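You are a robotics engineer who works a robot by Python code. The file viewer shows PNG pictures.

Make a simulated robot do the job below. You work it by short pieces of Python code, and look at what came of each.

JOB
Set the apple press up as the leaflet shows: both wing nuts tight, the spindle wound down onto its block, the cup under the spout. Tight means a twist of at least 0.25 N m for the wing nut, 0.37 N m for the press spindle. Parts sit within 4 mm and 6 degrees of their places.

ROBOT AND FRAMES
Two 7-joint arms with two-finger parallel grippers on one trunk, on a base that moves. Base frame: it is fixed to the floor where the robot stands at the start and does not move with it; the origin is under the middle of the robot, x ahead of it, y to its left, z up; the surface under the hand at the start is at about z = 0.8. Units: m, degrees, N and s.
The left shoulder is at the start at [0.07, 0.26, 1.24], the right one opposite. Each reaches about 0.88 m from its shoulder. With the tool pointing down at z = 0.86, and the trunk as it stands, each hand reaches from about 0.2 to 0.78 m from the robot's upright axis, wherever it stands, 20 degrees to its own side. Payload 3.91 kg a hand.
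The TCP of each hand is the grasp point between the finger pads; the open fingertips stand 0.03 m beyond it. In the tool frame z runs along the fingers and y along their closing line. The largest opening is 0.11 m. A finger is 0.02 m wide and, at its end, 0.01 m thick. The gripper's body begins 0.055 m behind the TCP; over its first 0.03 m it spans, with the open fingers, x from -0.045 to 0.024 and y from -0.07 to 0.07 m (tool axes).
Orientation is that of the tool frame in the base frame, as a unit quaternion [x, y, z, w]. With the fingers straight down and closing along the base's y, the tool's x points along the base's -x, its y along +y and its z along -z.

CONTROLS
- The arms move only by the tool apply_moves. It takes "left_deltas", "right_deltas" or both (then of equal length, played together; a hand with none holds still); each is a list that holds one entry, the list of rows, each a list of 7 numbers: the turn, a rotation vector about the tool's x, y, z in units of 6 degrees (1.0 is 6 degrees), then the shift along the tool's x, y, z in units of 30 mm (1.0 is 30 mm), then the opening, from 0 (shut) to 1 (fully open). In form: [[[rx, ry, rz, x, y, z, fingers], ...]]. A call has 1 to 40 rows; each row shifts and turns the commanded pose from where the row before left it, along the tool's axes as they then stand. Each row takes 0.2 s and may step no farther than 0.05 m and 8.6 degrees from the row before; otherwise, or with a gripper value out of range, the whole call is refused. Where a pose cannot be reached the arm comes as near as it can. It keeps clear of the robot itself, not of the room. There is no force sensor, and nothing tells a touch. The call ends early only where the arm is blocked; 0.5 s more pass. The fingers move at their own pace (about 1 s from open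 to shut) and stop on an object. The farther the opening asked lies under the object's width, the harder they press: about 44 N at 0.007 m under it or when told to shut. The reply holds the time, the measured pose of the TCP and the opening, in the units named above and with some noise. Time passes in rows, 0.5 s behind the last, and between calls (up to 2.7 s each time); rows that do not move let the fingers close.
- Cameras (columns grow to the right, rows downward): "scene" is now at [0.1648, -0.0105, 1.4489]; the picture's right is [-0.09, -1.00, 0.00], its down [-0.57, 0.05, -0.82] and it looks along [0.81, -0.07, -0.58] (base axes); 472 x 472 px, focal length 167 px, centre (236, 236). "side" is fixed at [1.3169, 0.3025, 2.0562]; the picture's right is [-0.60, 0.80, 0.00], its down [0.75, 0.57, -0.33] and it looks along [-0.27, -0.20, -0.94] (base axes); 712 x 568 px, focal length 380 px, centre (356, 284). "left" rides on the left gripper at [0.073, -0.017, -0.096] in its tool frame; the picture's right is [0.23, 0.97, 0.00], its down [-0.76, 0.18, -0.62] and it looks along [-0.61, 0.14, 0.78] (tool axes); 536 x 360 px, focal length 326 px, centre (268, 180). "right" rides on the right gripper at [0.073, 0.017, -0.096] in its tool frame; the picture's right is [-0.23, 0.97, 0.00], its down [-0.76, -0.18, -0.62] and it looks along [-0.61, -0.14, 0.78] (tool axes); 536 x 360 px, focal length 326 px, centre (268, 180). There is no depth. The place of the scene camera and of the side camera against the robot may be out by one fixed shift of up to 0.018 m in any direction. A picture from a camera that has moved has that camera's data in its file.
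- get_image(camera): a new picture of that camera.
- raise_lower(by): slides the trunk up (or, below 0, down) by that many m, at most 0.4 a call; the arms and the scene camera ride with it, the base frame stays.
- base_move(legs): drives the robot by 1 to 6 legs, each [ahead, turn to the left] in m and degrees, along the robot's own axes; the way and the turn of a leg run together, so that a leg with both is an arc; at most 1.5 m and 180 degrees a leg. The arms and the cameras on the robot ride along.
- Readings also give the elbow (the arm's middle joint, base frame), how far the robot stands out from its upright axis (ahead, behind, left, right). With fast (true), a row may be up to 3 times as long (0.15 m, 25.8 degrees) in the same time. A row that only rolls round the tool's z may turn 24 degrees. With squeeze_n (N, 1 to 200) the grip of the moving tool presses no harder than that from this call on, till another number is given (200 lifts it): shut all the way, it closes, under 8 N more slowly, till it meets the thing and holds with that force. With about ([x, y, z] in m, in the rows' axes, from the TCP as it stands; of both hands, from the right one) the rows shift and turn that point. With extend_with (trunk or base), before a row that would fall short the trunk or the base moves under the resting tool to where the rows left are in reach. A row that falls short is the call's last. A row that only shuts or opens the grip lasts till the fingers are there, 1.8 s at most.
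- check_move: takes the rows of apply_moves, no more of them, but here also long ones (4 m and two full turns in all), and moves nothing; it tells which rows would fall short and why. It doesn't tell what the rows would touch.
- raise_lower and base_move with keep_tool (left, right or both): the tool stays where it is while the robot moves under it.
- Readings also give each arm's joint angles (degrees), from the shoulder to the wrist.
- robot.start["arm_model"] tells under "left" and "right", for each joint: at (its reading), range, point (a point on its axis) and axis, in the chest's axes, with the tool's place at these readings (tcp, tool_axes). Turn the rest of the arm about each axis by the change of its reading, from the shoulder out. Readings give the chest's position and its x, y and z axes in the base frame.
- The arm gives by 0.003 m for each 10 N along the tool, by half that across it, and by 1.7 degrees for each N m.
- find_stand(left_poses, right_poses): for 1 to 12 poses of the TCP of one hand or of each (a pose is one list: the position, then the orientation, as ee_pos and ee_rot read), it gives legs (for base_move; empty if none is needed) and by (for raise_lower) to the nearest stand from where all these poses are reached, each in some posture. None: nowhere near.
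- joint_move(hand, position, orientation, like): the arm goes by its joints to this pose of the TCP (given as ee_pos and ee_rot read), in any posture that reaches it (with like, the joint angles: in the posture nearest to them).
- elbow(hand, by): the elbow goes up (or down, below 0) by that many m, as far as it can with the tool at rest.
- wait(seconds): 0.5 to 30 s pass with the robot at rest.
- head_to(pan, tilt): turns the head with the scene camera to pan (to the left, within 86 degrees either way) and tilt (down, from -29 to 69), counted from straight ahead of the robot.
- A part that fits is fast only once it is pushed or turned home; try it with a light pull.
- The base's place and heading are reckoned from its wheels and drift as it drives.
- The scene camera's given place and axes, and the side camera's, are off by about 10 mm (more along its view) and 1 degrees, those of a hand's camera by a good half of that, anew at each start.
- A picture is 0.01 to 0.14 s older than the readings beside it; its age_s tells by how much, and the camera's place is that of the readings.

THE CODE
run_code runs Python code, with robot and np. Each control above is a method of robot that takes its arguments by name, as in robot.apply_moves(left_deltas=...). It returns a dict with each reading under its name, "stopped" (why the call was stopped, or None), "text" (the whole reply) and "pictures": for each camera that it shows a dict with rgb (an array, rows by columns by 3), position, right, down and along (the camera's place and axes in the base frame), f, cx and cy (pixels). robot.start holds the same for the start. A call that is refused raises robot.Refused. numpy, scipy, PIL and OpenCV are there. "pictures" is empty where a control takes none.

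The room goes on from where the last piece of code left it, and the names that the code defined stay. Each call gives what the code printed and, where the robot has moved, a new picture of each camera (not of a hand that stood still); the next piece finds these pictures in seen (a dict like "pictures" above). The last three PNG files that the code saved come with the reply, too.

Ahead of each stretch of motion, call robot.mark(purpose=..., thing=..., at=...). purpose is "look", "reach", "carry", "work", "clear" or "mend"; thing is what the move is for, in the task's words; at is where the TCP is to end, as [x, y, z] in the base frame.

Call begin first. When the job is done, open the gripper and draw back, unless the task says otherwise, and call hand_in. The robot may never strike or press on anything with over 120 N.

Request:
begin()

```text
The code runs in /workdir/runs/start0.
time: 0.0
left_ee_pos: [0.4446, 0.3894, 1.1252]
left_ee_rot: [0.0, 1.0, 0.0, 0.0]
left_opening: 0.1099
left_joint angles: [-33.2, 135.0, 33.8, 118.1, -64.0, 27.5, 150.4]
left_elbow: [0.2468, 0.5181, 1.4612]
right_ee_pos: [0.4537, -0.4418, 1.1276]
right_ee_rot: [0.0, 1.0, 0.0, 0.001]
right_opening: 0.1099
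right_joint angles: [-30.1, 133.6, 25.7, 111.2, -63.9, 29.4, 139.4]
right_elbow: [0.231, -0.525, 1.4621]
trunk travel left (down, up): [-0.75, 0.19]
robot x, y, heading: [0.0001, -0.0003, 0.2]
stands out: [0.507, 0.284, 0.599, 0.609]
chest position: [0.0, -0.0014, 1.2399]
chest axes: [[1.0, 0.0, -0.0001], [0.0, 1.0, 0.0], [0.0001, 0.0, 1.0]]
head pan, tilt: [-5.2, 35.1]
at 0 s; pictures: scene, right, left, side
```

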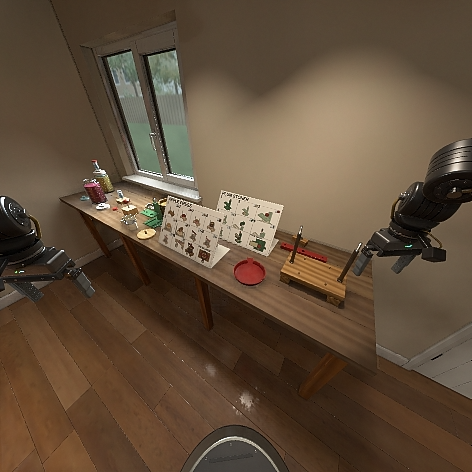

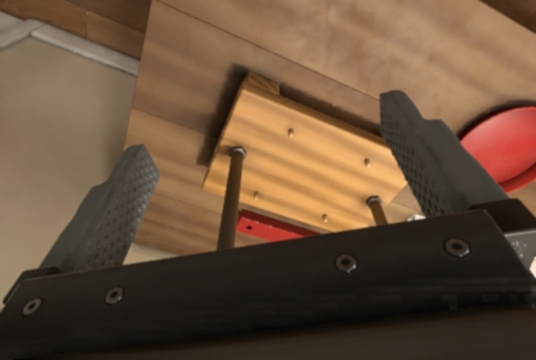

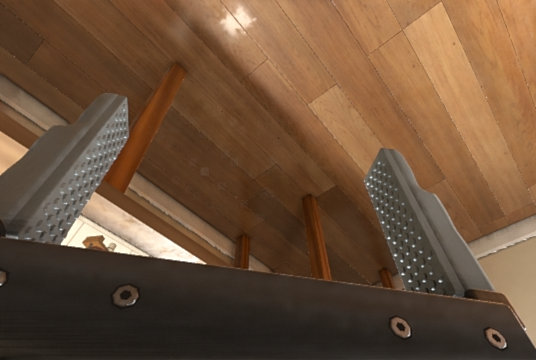

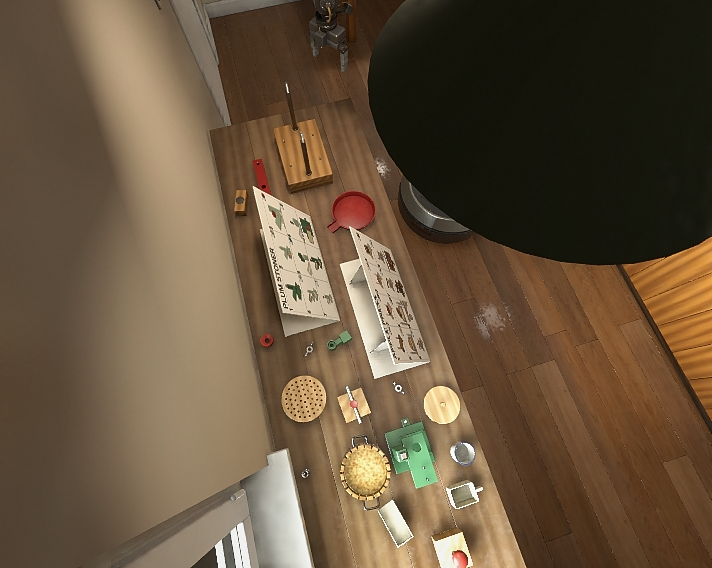

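```python
import numpy as np, cv2
from PIL import Image
print(robot.start.keys())
for k,v in robot.start.items():
    if k not in('pictures','text'): print(k,v)
P=robot.start['pictures']
for k,p in P.items():
    print(k,{a:b for a,b in p.items() if a!='rgb'},p['rgb'].shape)
def up(img,box,s,name):
    x0,y0,x1,y1=box
    c=img[y0:y1,x0:x1]
    c=cv2.resize(c,None,fx=s,fy=s,interpolation=cv2.INTER_CUBIC)
    Image.fromarray(c).save(name)
up(P['scene']['rgb'],(60,150,380,340),4,'a.png')
up(P['side']['rgb'],(200,60,520,568),2.5,'b.png')
```

```text
dict_keys(['stopped', 'text', 'time', 'left_ee_pos', 'left_ee_rot', 'left_opening', 'left_joint angles', 'left_elbow', 'right_ee_pos', 'right_ee_rot', 'right_opening', 'right_joint angles', 'right_elbow', 'trunk travel left (down, up)', 'robot x, y, heading', 'stands out', 'chest position', 'chest axes', 'head pan, tilt', 'pictures', 'arm_model'])
stopped None
time 0.0
left_ee_pos [0.4446, 0.3894, 1.1252]
left_ee_rot [0.0, 1.0, 0.0, 0.0]
left_opening 0.1099
left_joint angles [-33.2, 135.0, 33.8, 118.1, -64.0, 27.5, 150.4]
left_elbow [0.2468, 0.5181, 1.4612]
right_ee_pos [0.4537, -0.4418, 1.1276]
right_ee_rot [0.0, 1.0, 0.0, 0.001]
right_opening 0.1099
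right_joint angles [-30.1, 133.6, 25.7, 111.2, -63.9, 29.4, 139.4]
right_elbow [0.231, -0.525, 1.4621]
trunk travel left (down, up) [-0.75, 0.19]
robot x, y, heading [0.0001, -0.0003, 0.2]
stands out [0.507, 0.284, 0.599, 0.609]
chest position [0.0, -0.0014, 1.2399]
chest axes [[1.0, 0.0, -0.0001], [0.0, 1.0, 0.0], [0.0001, 0.0, 1.0]]
head pan, tilt [-5.2, 35.1]
arm_model {'left': {'at': [-33.21, 134.95, 33.83, 118.11, -63.97, 27.51, 150.37], 'range': [[-66.0, 170.0], [-23.0, 147.0], [-147.0, 147.0], [2.0, 144.0], [-84.0, 84.0], [-115.0, 115.0], [-172.0, 172.0]], 'point': [[0.0698, 0.1878, 0.0001], [0.0698, 0.2602, 0.0001], [0.1137, 0.3405, 0.0672], [0.2445, 0.5158, 0.2199], [0.4125, 0.3715, 0.144], [0.4437, 0.3892, 0.0752], [0.4437, 0.3892, 0.0202]], 'axis': [[0.0, -1.0, 0.0], [0.8367, 0.0, -0.5477], [-0.3869, -0.7077, -0.5911], [0.1439, 0.5868, -0.7968], [-0.7704, -0.4389, -0.4624], [-0.4949, 0.8689, -0.0001], [-0.0006, -0.0002, 1.0]], 'slides': [False, False, False, False, False, False, False], 'tcp': [0.4438, 0.3892, -0.1148], 'tool_axes': [[-1.0, -0.0007, -0.0006], [-0.0007, 1.0, 0.0002], [0.0006, 0.0002, -1.0]]}, 'right': {'at': [-30.07, 133.59, 25.68, 111.18, -63.89, 29.42, 139.38], 'range': [[-66.0, 170.0], [-23.0, 147.0], [-147.0, 147.0], [2.0, 144.0], [-84.0, 84.0], [-115.0, 115.0], [-172.0, 172.0]], 'point': [[0.0698, -0.1878, 0.0001], [0.0698, -0.2601, 0.0001], [0.109, -0.3424, 0.0678], [0.2296, -0.5249, 0.2203], [0.4239, -0.4172, 0.1466], [0.4528, -0.442, 0.0791], [0.4528, -0.442, 0.0241]], 'axis': [[0.0, -1.0, 0.0], [-0.8654, 0.0, 0.501], [0.3454, -0.7243, 0.5967], [-0.048, 0.6214, 0.782], [0.6607, -0.5674, 0.4914], [0.6515, 0.7586, 0.0], [0.0002, -0.0002, -1.0]], 'slides': [False, False, False, False, False, False, False], 'tcp': [0.4529, -0.442, -0.1109],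 'tool_axes': [[-1.0, 0.0006, -0.0002], [0.0006, 1.0, -0.0002], [0.0002, -0.0002, -1.0]]}}
scene {'position': array([ 0.1648, -0.0105,  1.4489]), 'right': array([-0.0906, -0.9959,  0.    ]), 'down': array([-0.5733,  0.0522, -0.8177]), 'along': array([ 0.8143, -0.0741, -0.5757]), 'f': 166.6, 'cx': 236.0, 'cy': 236.0, 'age_s': 0.045} (472, 472, 3)
right {'position': array([ 0.3808, -0.4257,  1.2244]), 'right': array([2.278e-01, 9.737e-01, 7.000e-04]), 'down': array([ 0.762 , -0.1787,  0.6224]), 'along': array([ 0.6062, -0.1412, -0.7827]), 'f': 326.0, 'cx': 268.0, 'cy': 180.0, 'age_s': 0.036} (360, 536, 3)
left {'position': array([0.371 , 0.3722, 1.2215]), 'right': array([-2.266e-01,  9.740e-01, -9.000e-04]), 'down': array([0.7611, 0.1776, 0.6238]), 'along': array([ 0.6077,  0.1408, -0.7816]), 'f': 326.0, 'cx': 268.0, 'cy': 180.0, 'age_s': 0.031} (360, 536, 3)
side {'position': array([1.3169, 0.3025, 2.0562]), 'right': array([-0.6015,  0.7989,  0.    ]), 'down': array([ 0.7537,  0.5674, -0.3317]), 'along': array([-0.265 , -0.1995, -0.9434]), 'f': 380.4, 'cx': 356.0, 'cy': 284.0, 'age_s': 0.111} (568, 712, 3)
at 0 s; pictures: a.png, b.png
```

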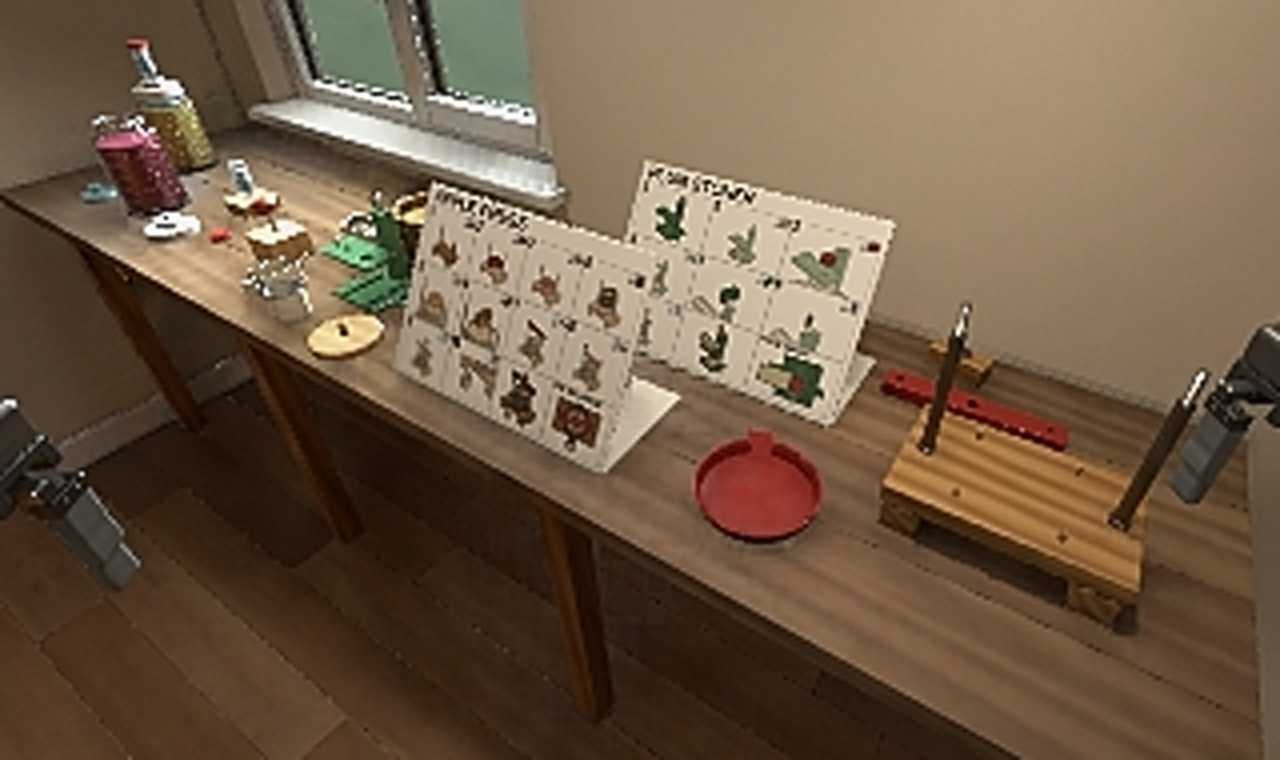

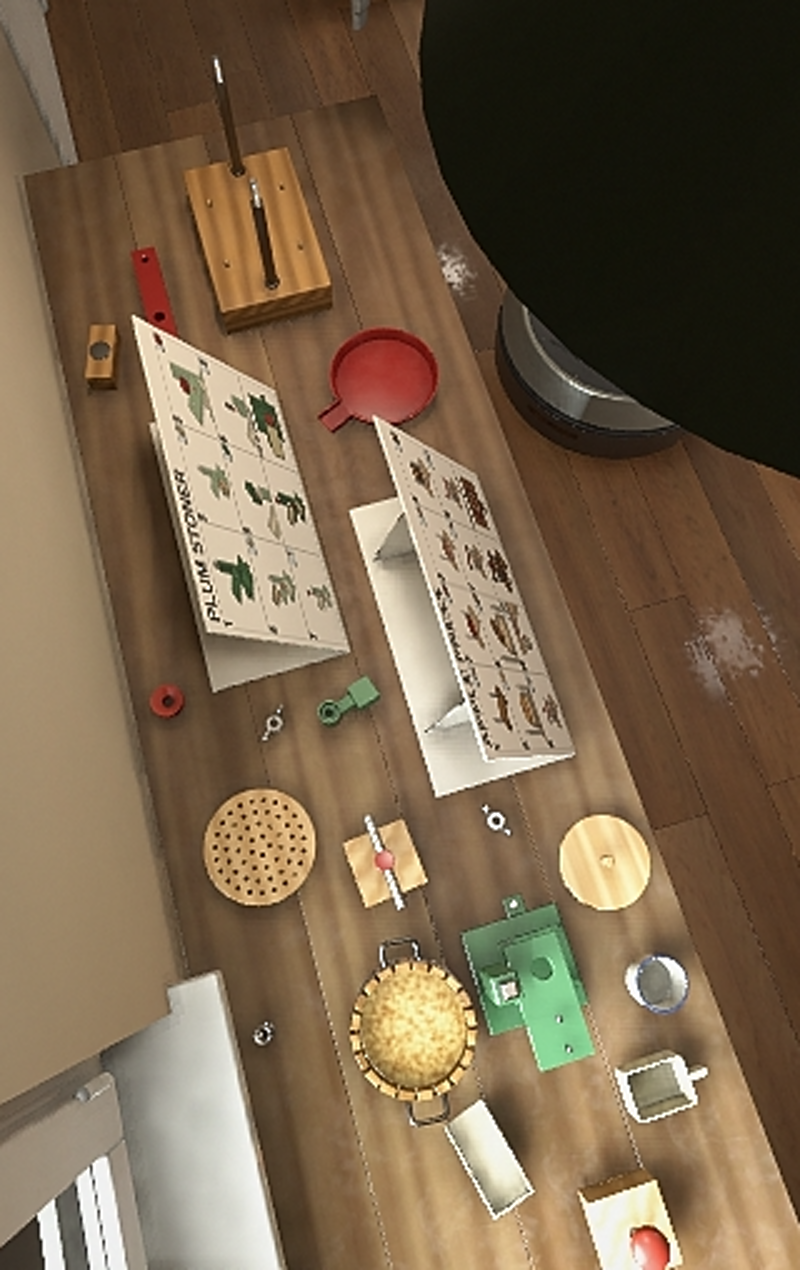

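```python
from scipy.spatial.transform import Rotation as R
np.set_printoptions(precision=4,suppress=True,linewidth=160)
def ray(p,u,v):
    d=np.array(p['along'])+np.array(p['right'])*(u-p['cx'])/p['f']+np.array(p['down'])*(v-p['cy'])/p['f']
    return np.array(p['position']),d/np.linalg.norm(d)
def onz(p,u,v,z):
    o,d=ray(p,u,v); return o+d*(z-o[2])/d[2]
def proj(p,X):
    d=np.array(X)-np.array(p['position']); z=d@np.array(p['along'])
    return np.stack([p['cx']+p['f']*(d@np.array(p['right']))/z,p['cy']+p['f']*(d@np.array(p['down']))/z],-1)
def tri(*obs):
    A=np.zeros((3,3));b=np.zeros(3);rs=[]
    for p,u,v in obs:
        o,d=ray(p,u,v);M=np.eye(3)-np.outer(d,d);A+=M;b+=M@o;rs.append((o,M))
    X=np.linalg.solve(A,b)
    return X,[round(float(np.linalg.norm(M@(X-o))),4) for o,M in rs]
S0=P['scene'];D0=P['side'];R0=P['right']
sa=lambda x,y:(S0,60+x/4,150+y/4)
sb=lambda x,y:(D0,200+x/2.5,60+y/2.5)
print('rod top near',tri(sa(1200,372),sb(216,58)))
print('rod top far',tri(sa(965,305),sb(254,180)))
print('rod bot near',tri(sa(1118,524),sb(238,171),(R0,238,152)))
print('rod bot far',tri(sa(927,449),sb(272,284),(R0,374,201)))
print('tray',tri(sa(759,495),sb(385,380)))
print('plate',tri(sa(345,335),sb(605,862)))
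print('leaflet TR',tri(sa(657,255),sb(375,417)))
print('leaflet TL',tri(sa(434,182),sb(487,758)))
print('leaflet BL',tri(sa(393,366),sb(574,753)))
print('leaflet2 TR',tri(sa(896,221),sb(134,317)))
print('leaflet2 TL',tri(sa(646,160),sb(207,634)))
print('table corner',tri((S0,377,372),(D0,351,98)))
for n,(x,y) in dict(tc1=(378,96),tc2=(24,175),edge=(800,1215),wall=(285,1270),tray=(385,380),block=(100,355),beamend=(143,258),redring=(167,700),wn1=(273,722),wn2=(496,820),green=(345,703),perf=(260,847),spindle=(385,862),plate=(605,862),basket=(413,1030),cup=(657,983),jug=(657,1087),nut=(263,1033),tin=(488,1158)).items():
    print(n,onz(*sb(x,y),0.8))
```

```text
rod top near (array([ 0.6125, -0.5177,  1.0733]), [0.004, 0.004])
rod top far (array([ 0.7394, -0.3446,  1.0778]), [0.0042, 0.0042])
rod bot near (array([ 0.6114, -0.5203,  0.858 ]), [0.0056, 0.0056, 0.0024])
rod bot far (array([ 0.7408, -0.3459,  0.862 ]), [0.0035, 0.0041, 0.0029])
tray (array([ 0.7411, -0.1367,  0.8025]), [0.0035, 0.0035])
plate (array([1.1259, 0.4951, 0.8259]), [0.0036, 0.0036])
leaflet TR (array([ 0.9073, -0.0234,  1.0642]), [0.0041, 0.0041])
leaflet TL (array([1.152 , 0.3039, 1.0733]), [0.0013, 0.0013])
leaflet BL (array([1.0363, 0.3926, 0.8223]), [0.0047, 0.0047])
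leaflet2 TR (array([ 0.9748, -0.3455,  1.0635]), [0.001, 0.001])
leaflet2 TL (array([ 1.2248, -0.0122,  1.0705]), [0.0003, 0.0003])
table corner (array([ 0.3076, -0.4794,  0.7921]), [0.0058, 0.0058])
tc1 [ 0.3121 -0.4793  0.8   ]
tc2 [ 0.7912 -0.8412  0.8   ]
edge [1.3113 0.8768 0.8   ]
wall [1.7009 0.4458 0.8   ]
tray [ 0.7399 -0.1413  0.8   ]
block [ 0.9653 -0.5121  0.8   ]
beamend [ 0.7951 -0.5776  0.8   ]
redring [ 1.3004 -0.0815  0.8   ]
wn1 [1.2382 0.0498 0.8   ]
wn2 [1.1639 0.3568 0.8   ]
green [1.1611 0.1103 0.8   ]
perf [1.3707 0.137  0.8   ]
spindle [1.29   0.2743 0.8   ]
plate [1.1233 0.4957 0.8   ]
basket [1.4223 0.4162 0.8   ]
cup [1.2033 0.6217 0.8   ]
jug [1.2988 0.6805 0.8   ]
nut [1.5325 0.2753 0.8   ]
tin [1.4771 0.5638 0.8   ]
at 0 s; pictures: none, as the robot has not moved
```

```python
O=np.array([0.312,-0.479,0]);th=np.radians(53.6)
A_=np.array([np.cos(th),np.sin(th),0]);N_=np.array([np.sin(th),-np.cos(th),0]);Z_=np.array([0,0,1.])
def T(X): X=np.array(X,float)-O; return np.array([X@A_,X@N_,X[2]])
def B(a,n,z): return O+a*A_+n*N_+z*Z_
for uv in [(303,393),(209,329),(146,284),(108,256)]: print('leg',T(onz(S0,*uv,0)))
robot.mark(purpose='look',thing='the way to the table',at=robot.start['left_ee_pos'])
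r=robot.head_to(pan=18,tilt=5)
print(r['text'])
```

```text
leg [0.073 0.081 0.   ]
leg [0.8453 0.0816 0.    ]
leg [1.718  0.0994 0.    ]
leg [2.5365 0.1244 0.    ]
time: 1.4
left_ee_pos: [0.4446, 0.3894, 1.1252]
left_ee_rot: [0.0, 1.0, 0.0, 0.0]
left_opening: 0.1099
left_joint angles: [-33.2, 135.0, 33.8, 118.1, -64.0, 27.5, 150.4]
left_elbow: [0.2468, 0.5181, 1.4612]
right_ee_pos: [0.4537, -0.4418, 1.1275]
right_ee_rot: [0.0, 1.0, 0.0, 0.001]
right_opening: 0.1099
right_joint angles: [-30.1, 133.6, 25.7, 111.2, -63.9, 29.4, 139.4]
right_elbow: [0.231, -0.525, 1.4621]
trunk travel left (down, up): [-0.75, 0.19]
robot x, y, heading: [0.0001, -0.0003, 0.2]
stands out: [0.507, 0.284, 0.599, 0.609]
chest position: [0.0, -0.0015, 1.2399]
chest axes: [[1.0, 0.0, -0.0002], [0.0, 1.0, 0.0], [0.0002, 0.0, 1.0]]
head pan, tilt: [18.0, 5.0]
at 1 s; pictures: scene, side
```

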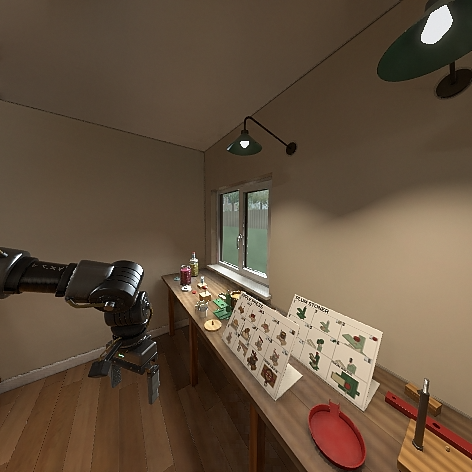

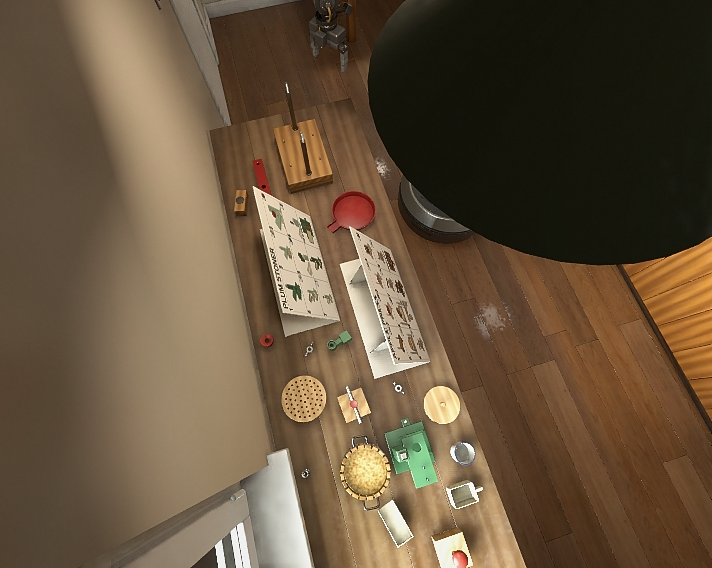

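```python
print('lamp',tri((seen['scene'],244,150),(seen['side'],590,110)))
print(T(tri((seen['scene'],244,150),(seen['side'],590,110))[0]))
AM=robot.start['arm_model']
last=r
def fk(hand,q,pts=False):
    m=AM[hand];Rm=np.eye(3);t=np.zeros(3);J=[];
    for i in range(7):
        ax=np.array(m['axis'][i]);ax/=np.linalg.norm(ax);p=np.array(m['point'][i])
        J.append((Rm@p+t,Rm@ax))
        Ri=R.from_rotvec(ax*np.radians(q[i]-m['at'][i])).as_matrix()
        t=t+Rm@(p-Ri@p);Rm=Rm@Ri
    pos=Rm@np.array(m['tcp'])+t;Rt=Rm@np.array(m['tool_axes']).T
    return (pos,Rt,J) if pts else (pos,Rt)
for h in('left','right'):
    p,Rt,J=fk(h,AM[h]['at'],True);print(h,p,[j[0] for j in J])
    print(np.linalg.norm(J[3][0]-J[1][0]),np.linalg.norm(J[5][0]-J[3][0]),np.linalg.norm(J[5][0]-p))
from scipy.optimize import least_squares
def ik(hand,pos,Rt,q0=None,w=0.0005):
    m=AM[hand];lo,hi=np.array(m['range']).T
    q0=np.array(m['at'] if q0 is None else q0,float)
    def f(q):
        p,Rq=fk(hand,q)
        return np.r_[(p-pos)*10,R.from_matrix(Rq@Rt.T).as_rotvec()*2,(q-q0)*w*0.02]
    s=least_squares(f,np.clip(q0,lo+1.1,hi-1.1),bounds=(lo+1,hi-1))
    e=f(s.x);return s.x,np.linalg.norm(e[:3])/10,np.degrees(np.linalg.norm(e[3:6])/2)
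Rdown=R.from_quat([0,1,0,0])
for z in(-0.3,-0.4,-0.5):
  for x in (0.3,0.5,0.6,0.7,0.75):
    out=[]
    for yaw in(-180,-135,-90,-45,0,45,90,135):
        q,e,ea=ik('right',np.array([x,-0.26,z]),(R.from_euler('z',yaw,degrees=True)*Rdown).as_matrix())
        out.append(f'{yaw}:{e*1000:.0f}/{q[6]:.0f}')
    print(z,x,out)
```

```text
lamp (array([1.1631, 0.3095, 1.9344]), [0.0027, 0.0027])
[1.1397 0.2171 1.9344]
left [ 0.4438  0.3892 -0.1148] [array([0.0698, 0.1878, 0.0001]), array([0.0698, 0.2602, 0.0001]), array([0.1137, 0.3405, 0.0672]), array([0.2445, 0.5158, 0.2199]), array([0.4125, 0.3715, 0.144 ]), array([0.4437, 0.3892, 0.0752]), array([0.4437, 0.3892, 0.0202])]
0.3796886751010623 0.2768506637160186 0.19000002631578766
right [ 0.4529 -0.442  -0.1109] [array([ 0.0698, -0.1878,  0.0001]), array([ 0.0698, -0.2601,  0.0001]), array([ 0.109 , -0.3424,  0.0678]), array([ 0.2296, -0.5249,  0.2203]), array([ 0.4239, -0.4172,  0.1466]), array([ 0.4528, -0.442 ,  0.0791]), array([ 0.4528, -0.442 ,  0.0241])]
0.3796618495450919 0.2768177920582418 0.19000002631578766
-0.3 0.3 ['-180:86/171', '-135:84/151', '-90:84/106', '-45:55/171', '0:23/171', '45:20/138', '90:20/93', '135:20/48']
-0.3 0.5 ['-180:254/171', '-135:209/171', '-90:156/171', '-45:59/171', '0:20/164', '45:20/119', '90:20/74', '135:20/29']
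-0.3 0.6 ['-180:279/171', '-135:222/171', '-90:156/171', '-45:71/171', '0:49/155', '45:49/110', '90:49/65', '135:49/20']
-0.3 0.7 ['-180:309/171', '-135:253/171', '-90:168/171', '-45:105/171', '0:92/150', '45:92/105', '90:92/60', '135:92/15']
-0.3 0.75 ['-180:309/171', '-135:275/171', '-90:180/171', '-45:128/171', '0:119/149', '45:119/104', '90:119/59', '135:119/14']
-0.4 0.3 ['-180:17/171', '-135:8/151', '-90:8/106', '-45:71/171', '0:63/163', '45:63/118', '90:63/73', '135:63/28']
-0.4 0.5 ['-180:322/171', '-135:198/171', '-90:144/171', '-45:77/171', '0:75/159', '45:75/114', '90:75/69', '135:75/24']
-0.4 0.6 ['-180:348/171', '-135:232/171', '-90:152/171', '-45:109/171', '0:106/155', '45:106/110', '90:106/65', '135:106/20']
-0.4 0.7 ['-180:363/171', '-135:306/171', '-90:190/171', '-45:155/171', '0:151/152', '45:151/107', '90:151/62', '135:151/17']
-0.4 0.75 ['-180:374/171', '-135:307/171', '-90:208/171', '-45:181/171', '0:178/151', '45:178/106', '90:178/61', '135:178/16']
-0.5 0.3 ['-180:0/171', '-135:0/137', '-90:0/93', '-45:149/171', '0:147/154', '45:147/109', '90:147/64', '135:147/19']
-0.5 0.5 ['-180:0/171', '-135:0/152', '-90:201/171', '-45:156/171', '0:157/155', '45:157/110', '90:157/65', '135:157/20']
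-0.5 0.6 ['-180:0/171', '-135:296/171', '-90:216/171', '-45:184/171', '0:185/153', '45:185/108', '90:185/63', '135:185/18']
-0.5 0.7 ['-180:412/171', '-135:318/171', '-90:239/171', '-45:226/171', '0:226/152', '45:226/107', '90:226/62', '135:226/17']
-0.5 0.75 ['-180:434/171', '-135:325/171', '-90:257/171', '-45:251/171', '0:250/151', '45:250/106', '90:250/61', '135:250/16']
at 1 s; pictures: none, as the robot has not moved
```

```python
rng=np.random.default_rng(0)
def ikall(hand,pos,Rt,n=14):
    lo,hi=np.array(AM[hand]['range']).T;out=[]
    for i in range(n):
        q,e,ea=ik(hand,pos,Rt,rng.uniform(lo,hi))
        if e<0.001 and ea<0.5: out.append(q)
    return out
import time
t0=time.time()
for z in(-0.2,-0.4):
  for x in (0.35,0.55,0.68):
    s=ikall('right',np.array([x,-0.26,z]),Rdown.as_matrix())
    print(z,x,len(s))
    for q in s[:6]: print('   ',q.round(0),fk('right',q,True)[2][3][0].round(2))
print(time.time()-t0)
print(robot.check_move(right_deltas=[[[0,0,0,-3,5,9,1]]])['text'])
```

```text
-0.2 0.35 0
-0.2 0.55 6
    [ 126.  -22.  143.  101.   47.   26. -163.] [ 0.38 -0.14  0.19]
    [ 127.   21. -146.  101.  -44.   26.  164.] [ 0.37 -0.38  0.19]
    [ 127.  -21.  146.  101.   44.   26. -164.] [ 0.37 -0.14  0.19]
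    [ 106.   32. -105.   95.  -83.   13.  152.] [ 0.39 -0.44  0.09]
    [ 127.  -21.  146.  101.   44.   26. -164.] [ 0.37 -0.14  0.19]
    [ 106.   32. -105.   95.  -83.   13.  152.] [ 0.39 -0.44  0.09]
-0.2 0.68 6
    [ 103.   10. -118.   40.  -83.   28.  118.] [ 0.44 -0.3   0.07]
    [ 112.    9. -146.   58.  -54.   45.  143.] [ 0.43 -0.3   0.12]
    [ 103.  -10.  118.   40.   83.   28. -118.] [ 0.44 -0.22  0.07]
    [ 103.   10. -118.   40.  -83.   28.  118.] [ 0.44 -0.3   0.07]
    [ 103.   10. -118.   40.  -83.   28.  118.] [ 0.44 -0.3   0.07]
    [ 103.   10. -118.   40.  -83.   28.  118.] [ 0.44 -0.3   0.07]
-0.4 0.35 0
-0.4 0.55 3
    [ 72.  31. -85.  81. -83. -14. 139.] [ 0.39 -0.43 -0.1 ]
    [ 76.  31. -93.  83. -79. -10. 140.] [ 0.4  -0.43 -0.08]
    [ 72.  31. -85.  81. -83. -14. 139.] [ 0.39 -0.43 -0.1 ]
-0.4 0.68 9
    [  47.    0.    0.   52.   -2. -100.    1.] [ 0.37 -0.26 -0.23]
    [  76.    4.  137.    3.   68.   43. -112.] [ 0.43 -0.31 -0.11]
    [  88.    7. -143.   42.  -47.   35.  140.] [ 0.45 -0.29 -0.04]
    [  48.    0.    3.   52.  -14. -100.   11.] [ 0.37 -0.26 -0.23]
    [  87.    7. -140.   40.  -51.   34.  137.] [ 0.45 -0.29 -0.04]
    [ 71.   7. -30.   9. -69. -57.  69.] [ 0.44 -0.29 -0.1 ]
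17.0854594707489
right hand would fall short: row 1 (row 1: joint 1, 2 at its end (1 is at the shoulder); short by 0.085 m and 0.0 degrees; another posture of the arm reaches the last pose; with extend_with the robot looks for a place from which the rows are in reach)
at 1 s; pictures: scene, side
```

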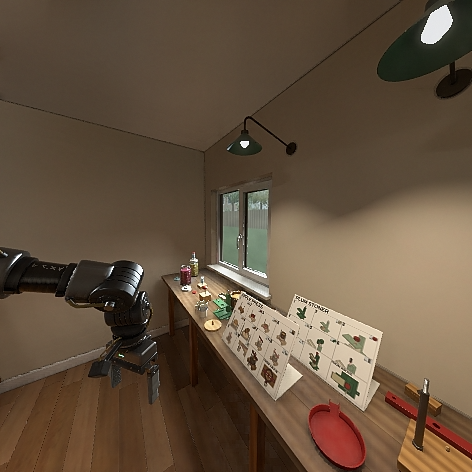

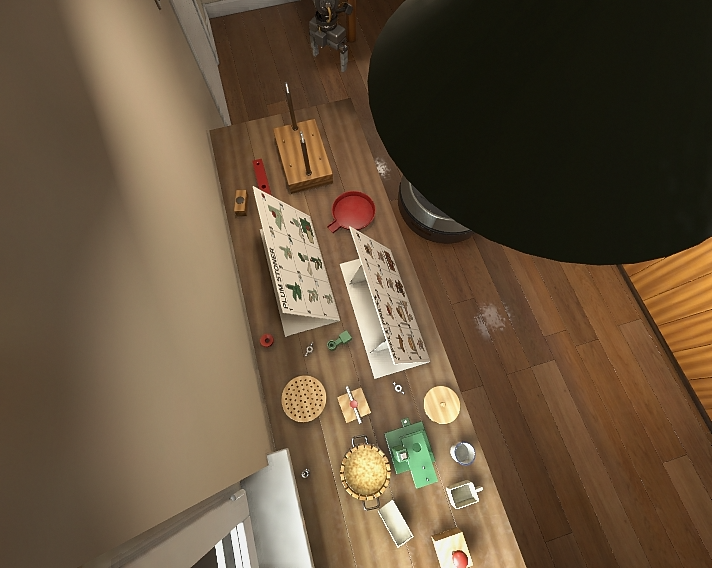

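```python
def _rod(ax,ang):
    K=np.array([[0,-ax[2],ax[1]],[ax[2],0,-ax[0]],[-ax[1],ax[0],0]])
    return np.eye(3)+np.sin(ang)[:,None,None]*K+(1-np.cos(ang))[:,None,None]*(K@K)
def bfk(hand,Q):
    m=AM[hand];n=len(Q);Rm=np.tile(np.eye(3),(n,1,1));t=np.zeros((n,3));Pp=[];Ax=[]
    for i in range(7):
        ax=np.array(m['axis'][i]);ax=ax/np.linalg.norm(ax);p=np.array(m['point'][i])
        Pp.append(Rm@p+t);Ax.append(Rm@ax)
        Ri=_rod(ax,np.radians(Q[:,i]-m['at'][i]))
        t=t+np.einsum('nij,nj->ni',Rm,p-Ri@p);Rm=Rm@Ri
    return Rm@np.array(m['tcp'])+t,Rm@np.array(m['tool_axes']).T,np.stack(Pp,1),np.stack(Ax,1)
def bik(hand,pos,Rt,Q,it=60,marg=2):
    lo,hi=np.array(AM[hand]['range']).T;lo=lo+marg;hi=hi-marg;Q=np.clip(np.array(Q,float),lo,hi)
    for k in range(it):
        p,Rq,Pp,Ax=bfk(hand,Q)
        e=np.concatenate([pos-p,0.3*R.from_matrix(Rt@Rq.transpose(0,2,1)).as_rotvec()],1)
        J=np.concatenate([np.cross(Ax,p[:,None]-Pp),0.3*Ax],2).transpose(0,2,1)
        for _ in range(2):
            dq=np.einsum('nij,ni->nj',J,np.linalg.solve(J@J.transpose(0,2,1)+1e-4*np.eye(6),e[...,None])[...,0])
            blk=((Q<=lo+1e-6)&(dq<0))|((Q>=hi-1e-6)&(dq>0))
            J=J*(~blk)[:,None,:]
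        dq=np.degrees(dq);dq*=np.minimum(1,20/(np.abs(dq).max(1,keepdims=True)+1e-9))
        Q=np.clip(Q+dq,lo,hi)
    p,Rq,Pp,Ax=bfk(hand,Q)
    ok=(np.linalg.norm(pos-p,axis=1)<0.001)&(R.from_matrix(Rt@Rq.transpose(0,2,1)).magnitude()<0.01)
    return Q,ok,Pp
def fam(q): return 'A' if q[1]>90 else ('C' if abs(q[2])<60 and q[5]<-45 else ('B' if q[2]<0 else 'D'))
def sols(hand,pos,Rt,n=60):
    lo,hi=np.array(AM[hand]['range']).T
    Q,ok,Pp=bik(hand,np.array(pos),Rt,rng.uniform(lo,hi,(n,7)))
    return Q[ok],Pp[ok]
t0=time.time()
Rm_=(R.from_euler('z',90,degrees=True)*Rdown).as_matrix()
for z in(-0.1,-0.25,-0.4,-0.52):
  print('z',z)
  for x in (0.7,0.6,0.5,0.4,0.3,0.15,0.0):
    print(f'{x:5.2f}',' '.join(f"{''.join(sorted(set(fam(q) for q in sols('right',[x,y,z],Rm_,30)[0]))):5s}" for y in (0.2,0.1,0,-0.15,-0.3,-0.45,-0.6,-0.75,-0.85)))
print(time.time()-t0)
```

```text
z -0.1
 0.70             C     C           C                      
 0.60             B     B     BD    BD    D                
 0.50       B     B     B     ABD   ABD   AD    ACD        
 0.40       B     B     B     ABD   ABD   AD    AD    ACD  
 0.30       B     B                 AD    AD    AD    AD   
 0.15       B                             AD    AD    A    
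 0.00                                     AD    AD    A    
z -0.25
 0.70             C     BCD   BCD   C                      
 0.60             B     B     BD    BD    BCD              
 0.50       B     B     B     ABD   ABD   ABD   CD         
 0.40       B     B     B     ABD   ABD   ABD   ABD   C    
 0.30       B     B                 ABD   AD    AD    ACD  
 0.15                                     AD    AD    AD   
 0.00                                     AD    AD    AD   
z -0.4
 0.70                   C     C     C                      
 0.60             BC    BC    BCD   BCD   BC               
 0.50       B     B     B     BD    BD    BCD   C          
 0.40       B     B     B     BD    BD    ABD   BCD        
 0.30       B     B     B     BD    ABD   ABD   ABCD  BCD  
 0.15                               AD    AD    AD    AD   
 0.00                               AD    AD    AD    AD   
z -0.52
 0.70                                                      
 0.60             CD    BCD   BCD   BCD                    
 0.50       C     BC    BC    BCD   BCD   BCD              
 0.40       BC    BC    BC    BCD   BCD   BCD   BC         
 0.30       BC    BC    BC    BCD   BCD   BCD   BCD        
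 0.15 B     BC    BC    B     ABCD  ABCD  ABCD  ABD   BD   
 0.00 B     B     B     BC    ABC   ABCD  AD    ABD   ABD  
20.788771152496338
at 1 s; pictures: none, as the robot has not moved
```

```python
def solsA(hand,pos,Rt,n=12):
    Q=np.array(AM[hand]['at'])+rng.normal(0,1,(n,7))*[35,15,50,20,50,30,100]
    Q[:,1]=np.clip(Q[:,1],95,145)
    Q,ok,Pp=bik(hand,np.array(pos),Rt,Q,it=40,marg=3)
    ok&=Q[:,1]>60
    return Q[ok],Pp[ok]
lo_,hi_=np.array(AM['right']['range']).T
def margin(Q): return np.minimum(Q-lo_,hi_-Q)[:,:6].min(1)
ys=(-0.35,-0.45,-0.55,-0.65,-0.75,-0.82,-0.88)
for z in(0.05,-0.15,-0.3,-0.4):
  print('z',z,ys)
  for x in (0.5,0.4,0.3,0.15,0.0,-0.15,-0.3):
    s=''
    for y in ys:
        Q,_=solsA('right',[x,y,z],Rm_)
        if len(Q): i=margin(Q).argmax(); s+=f'{margin(Q)[i]:3.0f}/{Q[i,6]:<5.0f}'
        else: s+='   .     '
    print(f'{x:5.2f}',s)
```

```text
z 0.05 (-0.35, -0.45, -0.55, -0.65, -0.75, -0.82, -0.88)
 0.50    .        .        .       7/123     .        .        .     
 0.40   5/56     5/35     4/13     3/-11    9/81      .        .     
 0.30   8/68     7/40     5/15     5/-7     7/-30   14/-34     .     
 0.15    .        .        .        .       5/-37   11/-41   20/-23  
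 0.00    .        .        .        .       3/40    11/-57   19/-41  
-0.15    .        .        .        .       3/-84   20/-74     .     
-0.30    .        .        .        .       7/-79     .        .     
z -0.15 (-0.35, -0.45, -0.55, -0.65, -0.75, -0.82, -0.88)
 0.50   9/60    12/45    17/26    15/9     10/32      .        .     
 0.40  12/74    20/53    20/34    22/13    22/-3    18/31      .     
 0.30    .       4/56    19/34    17/16    23/-3    27/-17   27/20   
 0.15    .        .       4/22    15/1     16/-18   25/-24   29/-21  
 0.00    .        .       3/-19   15/-0    18/14    19/-42   28/-37  
-0.15    .        .       3/-35    5/-24    8/-24   17/-21   25/-51  
-0.30    .        .        .        .       5/-97     .        .     
z -0.3 (-0.35, -0.45, -0.55, -0.65, -0.75, -0.82, -0.88)
 0.50   3/64     7/50    10/39     6/36      .        .        .     
 0.40   7/72    17/53    23/34    24/21    12/24      .        .     
 0.30    .       7/52    22/31    35/15    38/-0    24/-3      .     
 0.15    .        .       8/16    28/1     33/-10   38/-17   45/-22  
 0.00    .        .       7/-14   22/-8    27/-6    34/-1    37/-40  
-0.15    .       4/-56    5/-38   12/-31   17/-34   23/-52     .     
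-0.30    .        .        .        .      10/-68     .        .     
z -0.4 (-0.35, -0.45, -0.55, -0.65, -0.75, -0.82, -0.88)
 0.50    .        .        .        .        .        .        .     
 0.40    .        .       9/18    17/1      4/-43     .        .     
 0.30    .       4/44    20/22    29/10    18/-20   17/-39     .     
 0.15    .       3/23    17/12    36/-4    43/-4    50/-16   21/-42  
 0.00    .        .      17/-11   35/-1    43/5     29/19    28/37   
-0.15   3/-74   10/-45   21/-22   24/-4    22/17    15/-81   10/-23  
-0.30    .       5/-45    4/-14    3/11     6/-99     .        .
at 1 s; pictures: none, as the robot has not moved
```

```python
from scipy.spatial.transform import Slerp
CAM={'left':dict(p=np.array([0.073,-0.017,-0.096])),'right':dict(p=np.array([0.073,0.017,-0.096]))}
for h in CAM:
    Rt=R.from_quat(robot.start[h+'_ee_rot']).as_matrix();p=P[h]
    CAM[h]['R']=Rt.T@np.array([p['right'],p['down'],p['along']]).T
    print(h,Rt.T@(p['position']-robot.start[h+'_ee_pos']),CAM[h]['R'].T)
def pose(h,rr=None):
    rr=rr or last
    return np.array(rr[h+'_ee_pos']),R.from_quat(rr[h+'_ee_rot'])
GRIP={'left':1.0,'right':1.0}
def plan(h,wps,v=0.04,w=7.5,rnd=0.03,start=None,g0=None,nmin=1,n=None):
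    """wps: list of (pos,Rot or None,grip or None[,speed]); gives poses per row on a rounded path"""
    p,r=start or pose(h);g=GRIP[h] if g0 is None else g0
    Ps=[p];Rs=[r];Gs=[g];Vs=[v]
    for wp in wps:
        p1=p if wp[0] is None else np.array(wp[0],float);r1=wp[1] if len(wp)>1 and wp[1] is not None else r
        g1=wp[2] if len(wp)>2 and wp[2] is not None else g;vv=wp[3] if len(wp)>3 else v
        rv=(r1*r.inv()).as_rotvec()
        k=int(max(np.linalg.norm(p1-p)/0.001,np.degrees(np.linalg.norm(rv))/0.3,2))
        for i in range(1,k+1):
            s=i/k;Ps.append(p+(p1-p)*s);Rs.append(R.from_rotvec(rv*s)*r);Gs.append(g+(g1-g)*s);Vs.append(vv)
        p,r,g=p1,r1,g1
    Ps=np.array(Ps);Vs=np.array(Vs);RR=R.concatenate(Rs)
    m=int(rnd/0.001)
    if m>1 and len(wps)>1:
        m=min(m,len(Ps)-1);ext=np.r_[2*Ps[0]-Ps[m:0:-1],Ps,2*Ps[-1]-Ps[-2:-m-2:-1]]
        ker=np.ones(2*m+1)/(2*m+1);Ps=np.stack([np.convolve(ext[:,i],ker,'valid') for i in range(3)],1)
    dt=np.maximum(np.linalg.norm(np.diff(Ps,axis=0),axis=1)/Vs[1:],np.degrees((RR[1:]*RR[:-1].inv()).magnitude())/w)+1e-7
    t=np.r_[0,np.cumsum(dt)];Tt=t[-1]
    N=n or max(int(np.ceil(Tt+ (1.5 if Tt>1 else 0))),nmin)
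    ww=np.minimum(1,np.minimum(np.arange(N)+0.9,N-np.arange(N)-0.1)/2.0);s=np.cumsum(ww)/ww.sum()*Tt
    idx=np.interp(s,t,np.arange(len(t)));sl=Slerp(np.arange(len(t)),RR)
    return [(np.array([np.interp(i,np.arange(len(t)),Ps[:,j]) for j in range(3)]),sl(min(i,len(t)-1)),float(np.interp(i,np.arange(len(t)),Gs))) for i in idx]
def torows(h,pl,start=None):
    p,r=start or pose(h);rows=[]
    for p1,r1,g in pl:
        rows.append([*map(float,np.degrees((r.inv()*r1).as_rotvec())/6),*map(float,r.inv().apply(p1-p)/0.03),float(np.clip(g,0,1))]);p,r=p1,r1
    return rows
def chk(h,pl,start=None):
    rows=torows(h,pl,start)
    t=robot.check_move(**{h+'_deltas':[rows[:40]]})['text'];print(len(rows),'rows:',t);return t
def brief(rr):
    print('t',rr['time'],'stopped',rr['stopped'],'base',rr['robot x, y, heading'],'chest',rr['chest position'][2])
    for h in('left','right'):
        print(' ',h,'T',T(rr[h+'_ee_pos']),rr[h+'_ee_rot'],'open',rr[h+'_opening'],'q',rr[h+'_joint angles'])
def run(left=None,right=None,**kw):
    global last
    d={};n=max(len(x) for x in(left,right) if x)
    for h,pl in(('left',left),('right',right)):
        if pl:
            rows=torows(h,pl);rows+=[[0,0,0,0,0,0,rows[-1][6]]]*(n-len(rows));d[h]=rows
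    for i in range(0,n,40):
        last=robot.apply_moves(**{h+'_deltas':[d[h][i:i+40]] for h in d},**kw)
        if last['stopped']: break
    for h,pl in(('left',left),('right',right)):
        if pl:
            GRIP[h]=pl[-1][2];p,r=pose(h)
            print(h,n,'rows; err mm',((p-pl[-1][0])*1000).round(1),'deg',np.degrees((r*pl[-1][1].inv()).as_rotvec()).round(2))
    brief(last);return last
def campose(h,cpos,target,px,upv):
    """tool pose so that the camera at cpos sees target at pixel px, with picture-down toward upv"""
    d=np.array(target)-cpos;d/=np.linalg.norm(d)
    dc=np.array([(px[0]-268)/326,(px[1]-180)/326,1]);dc/=np.linalg.norm(dc)
    Rc=R.align_vectors([d,upv],[dc,[0,1,0]],weights=[1e4,1])[0]
    Rt=Rc*R.from_matrix(CAM[h]['R']).inv()
    return cpos-Rt.apply(CAM[h]['p']),Rt
def camof(h,p,r):
    M=r.as_matrix()@CAM[h]['R'];return dict(position=p+r.apply(CAM[h]['p']),right=M[:,0],down=M[:,1],along=M[:,2],f=326.,cx=268.,cy=180.)
LC=[B(1.13,0.21,1.068),B(0.72,0.21,1.068),B(0.72,0.065,0.817),B(1.13,0.065,0.817)]
Lc=np.mean(LC,0);Ln=-N_*np.cos(np.radians(30))+Z_*0.5;Lu=N_*0.5+Z_*0.866
drive=0.26
for dist in(0.44,0.40,0.36):
    cp=Lc+dist*(-N_*np.cos(np.radians(36))+Z_*np.sin(np.radians(36)))
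    p,rt=campose('left',cp,Lc,(250,125),Lu)
    print(dist,T(p),proj(camof('left',p,rt),LC).round(0).tolist())
    chk('left',plan('left',[(p-[drive,0,0],rt)]))
```

```text
left [ 0.0736 -0.0172 -0.0963] [[ 0.2266  0.974   0.0009]
 [-0.7611  0.1776 -0.6238]
 [-0.6077  0.1408  0.7816]]
right [ 0.0727  0.0161 -0.0969] [[-0.2278  0.9737 -0.0002]
 [-0.7632 -0.1787 -0.6209]
 [-0.6046 -0.1412  0.7839]]
0.44 [ 0.9318 -0.1102  1.1458] [[398.0, 231.0], [95.0, 234.0], [88.0, 8.0], [404.0, 17.0]]
9 rows: every row is in reach
0.4 [ 0.9318 -0.0778  1.1223] [[412.0, 242.0], [79.0, 245.0], [71.0, -4.0], [419.0, 6.0]]
9 rows: every row is in reach
0.36 [ 0.9318 -0.0454  1.0988] [[429.0, 254.0], [60.0, 259.0], [50.0, -19.0], [438.0, -7.0]]
9 rows: every row is in reach
at 1 s; pictures: scene, side
```

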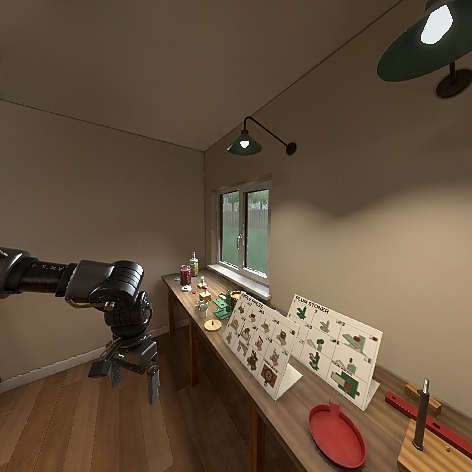

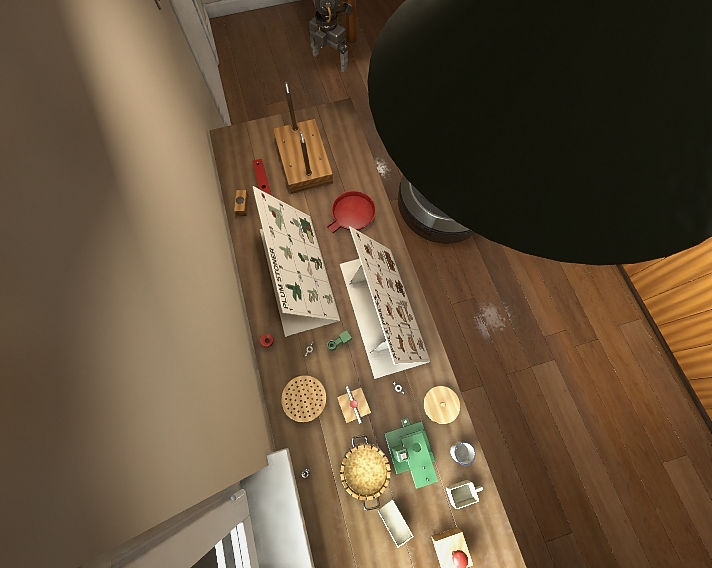

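```python
cp=Lc+0.44*(-N_*np.cos(np.radians(36))+Z_*np.sin(np.radians(36)))
p,rt=campose('left',cp,Lc,(255,122),Lu)
plL=plan('left',[(p-[drive,0,0],rt)])
plR=plan('right',[([0.34,-0.54,1.18],None)],n=len(plL))
if 'every row' in chk('right',plR):
    robot.mark(purpose='look',thing='apple press leaflet',at=list(p))
    run(left=plL,right=plR)
    last=robot.base_move(legs=[[drive,0]]);brief(last)
    L1=robot.get_image(camera='left')['pictures']['left']
    Image.fromarray(cv2.resize(L1['rgb'][::-1,::-1],None,fx=3,fy=3,interpolation=cv2.INTER_CUBIC)).save('a.png')
```

```text
9 rows: every row is in reach
left 9 rows; err mm [-0.2  0.3 -0.3] deg [ 0.02  0.06 -0.01]
right 9 rows; err mm [-2.4 -0.5  1.4] deg [0. 0. 0.]
t 4.3 stopped None base [0.0001, -0.0003, 0.2] chest 1.2402
  left T [ 0.7757 -0.3192  1.1465] [0.394, 0.892, -0.032, 0.218] open 0.1099 q [-34.0, 129.5, 37.9, 119.3, -47.0, 13.1, 108.0]
  right T [-0.0343  0.0571  1.1814] [0.0, 1.0, 0.0, 0.001] open 0.1099 q [2.1, 130.1, -3.2, 115.9, -69.5, 35.2, 120.6]
t 6.6 stopped None base [0.2649, 0.0016, 0.4] chest 1.2405
  left T [ 0.9335 -0.1077  1.1444] [0.393, 0.893, -0.031, 0.218] open 0.1099 q [-34.1, 129.6, 37.9, 119.3, -47.0, 13.0, 108.1]
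  right T [0.1248 0.2719 1.1819] [0.0, 1.0, 0.0, 0.0] open 0.1099 q [2.1, 130.1, -3.2, 115.9, -69.5, 35.2, 120.6]
at 7 s; pictures: scene, right, left, side, a.png
```

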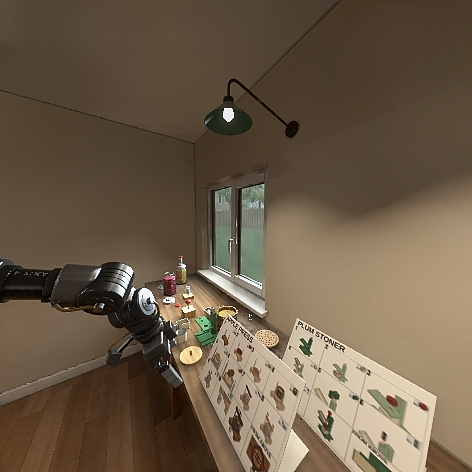

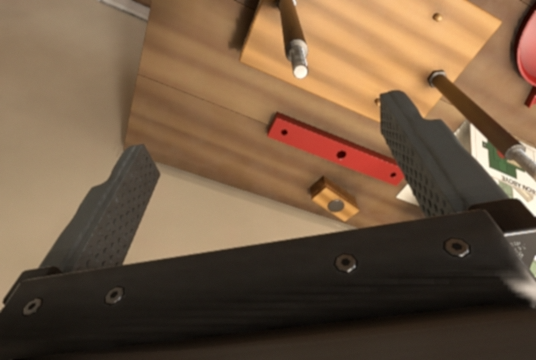

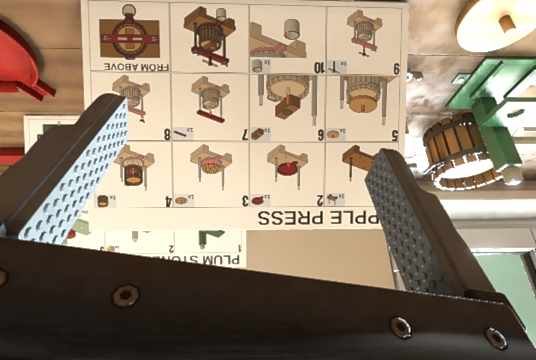

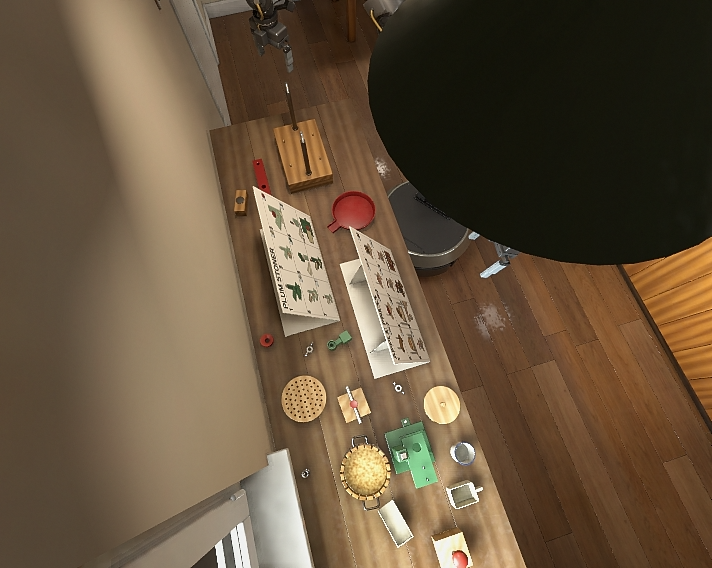

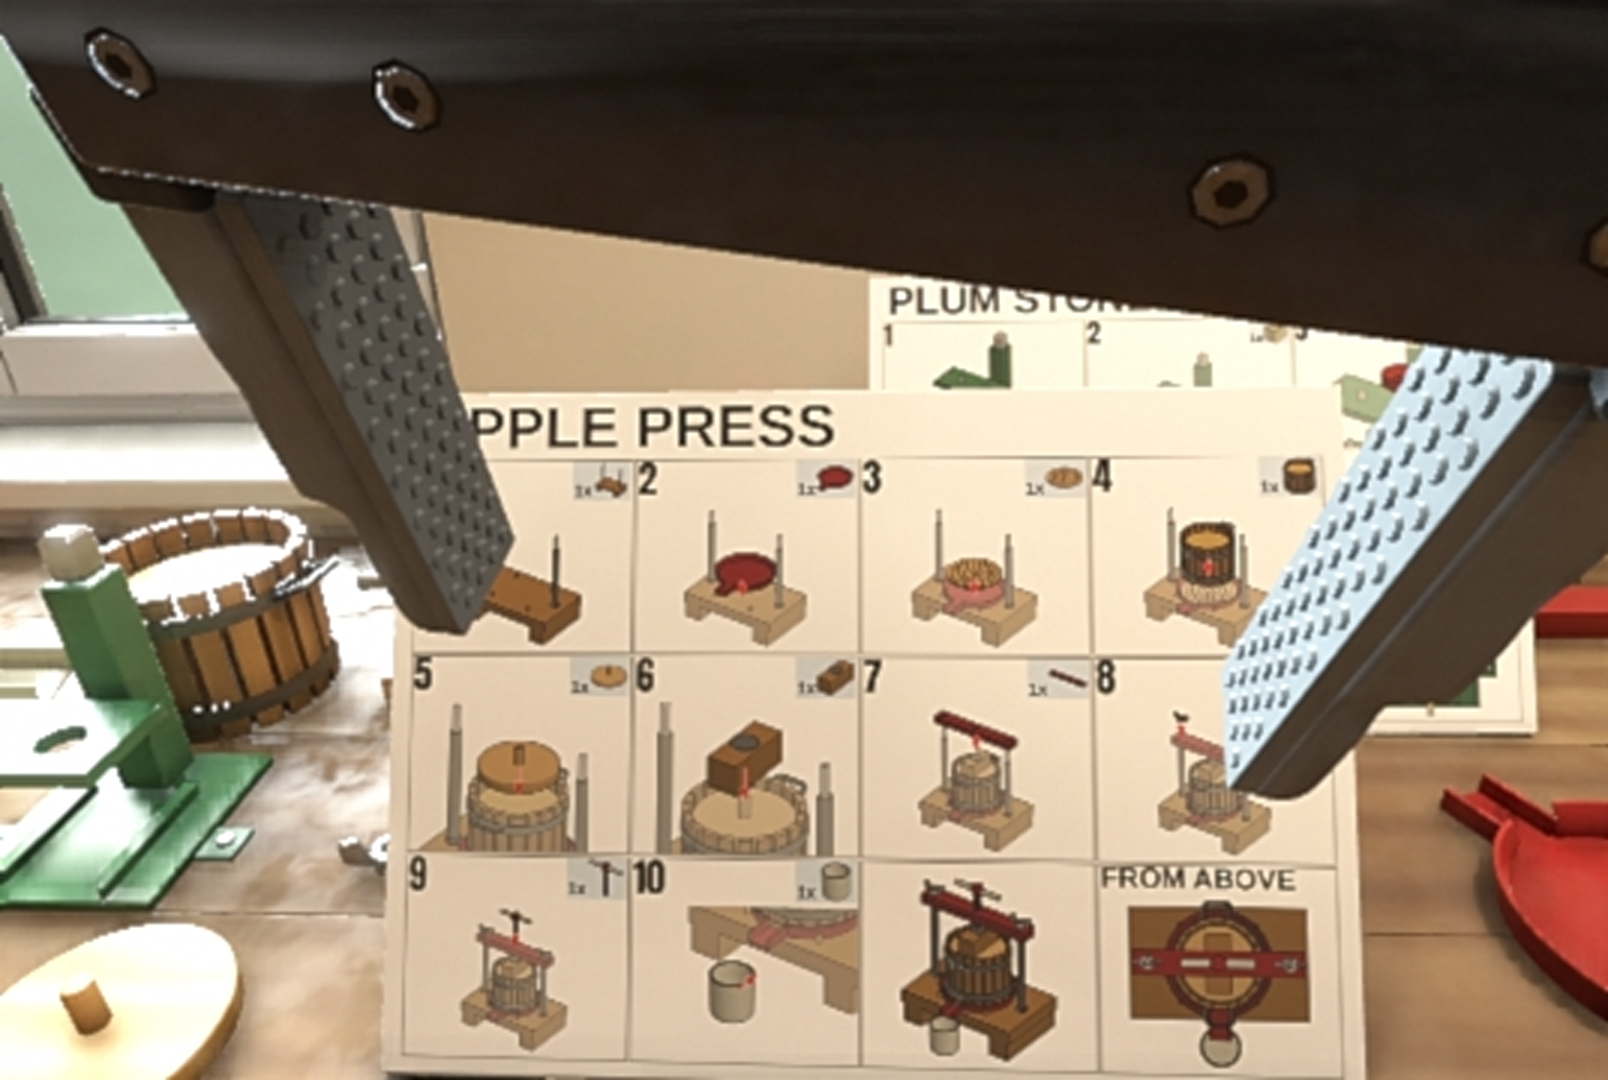

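```python
def snap(c,n=4):
    ps=[robot.get_image(camera=c)['pictures'][c] for _ in range(n)]
    p=dict(ps[0]);p['rgb']=np.mean([q['rgb'] for q in ps],0).round().astype(np.uint8)
    for k in('position','right','down','along'): p[k]=np.mean([q[k] for q in ps],0)
    return p
L1=snap('left',6);R1=snap('right',6);S1=snap('scene',4);D1=snap('side',6)
def crop(img,box,s,interp=cv2.INTER_LANCZOS4):
    x0,y0,x1,y1=box;return cv2.resize(np.ascontiguousarray(img[y0:y1,x0:x1]),None,fx=s,fy=s,interpolation=interp)
def sv(img,name): Image.fromarray(img).save(name)
F=L1['rgb'][::-1,::-1]
sv(crop(F,(285,283,450,360),10),'a.png')
sv(crop(F,(130,215,292,360),8),'b.png')
sv(crop(S1['rgb'],(190,300,320,472),7),'c.png')
```

```text
at 7 s; pictures: a.png, b.png, c.png
```

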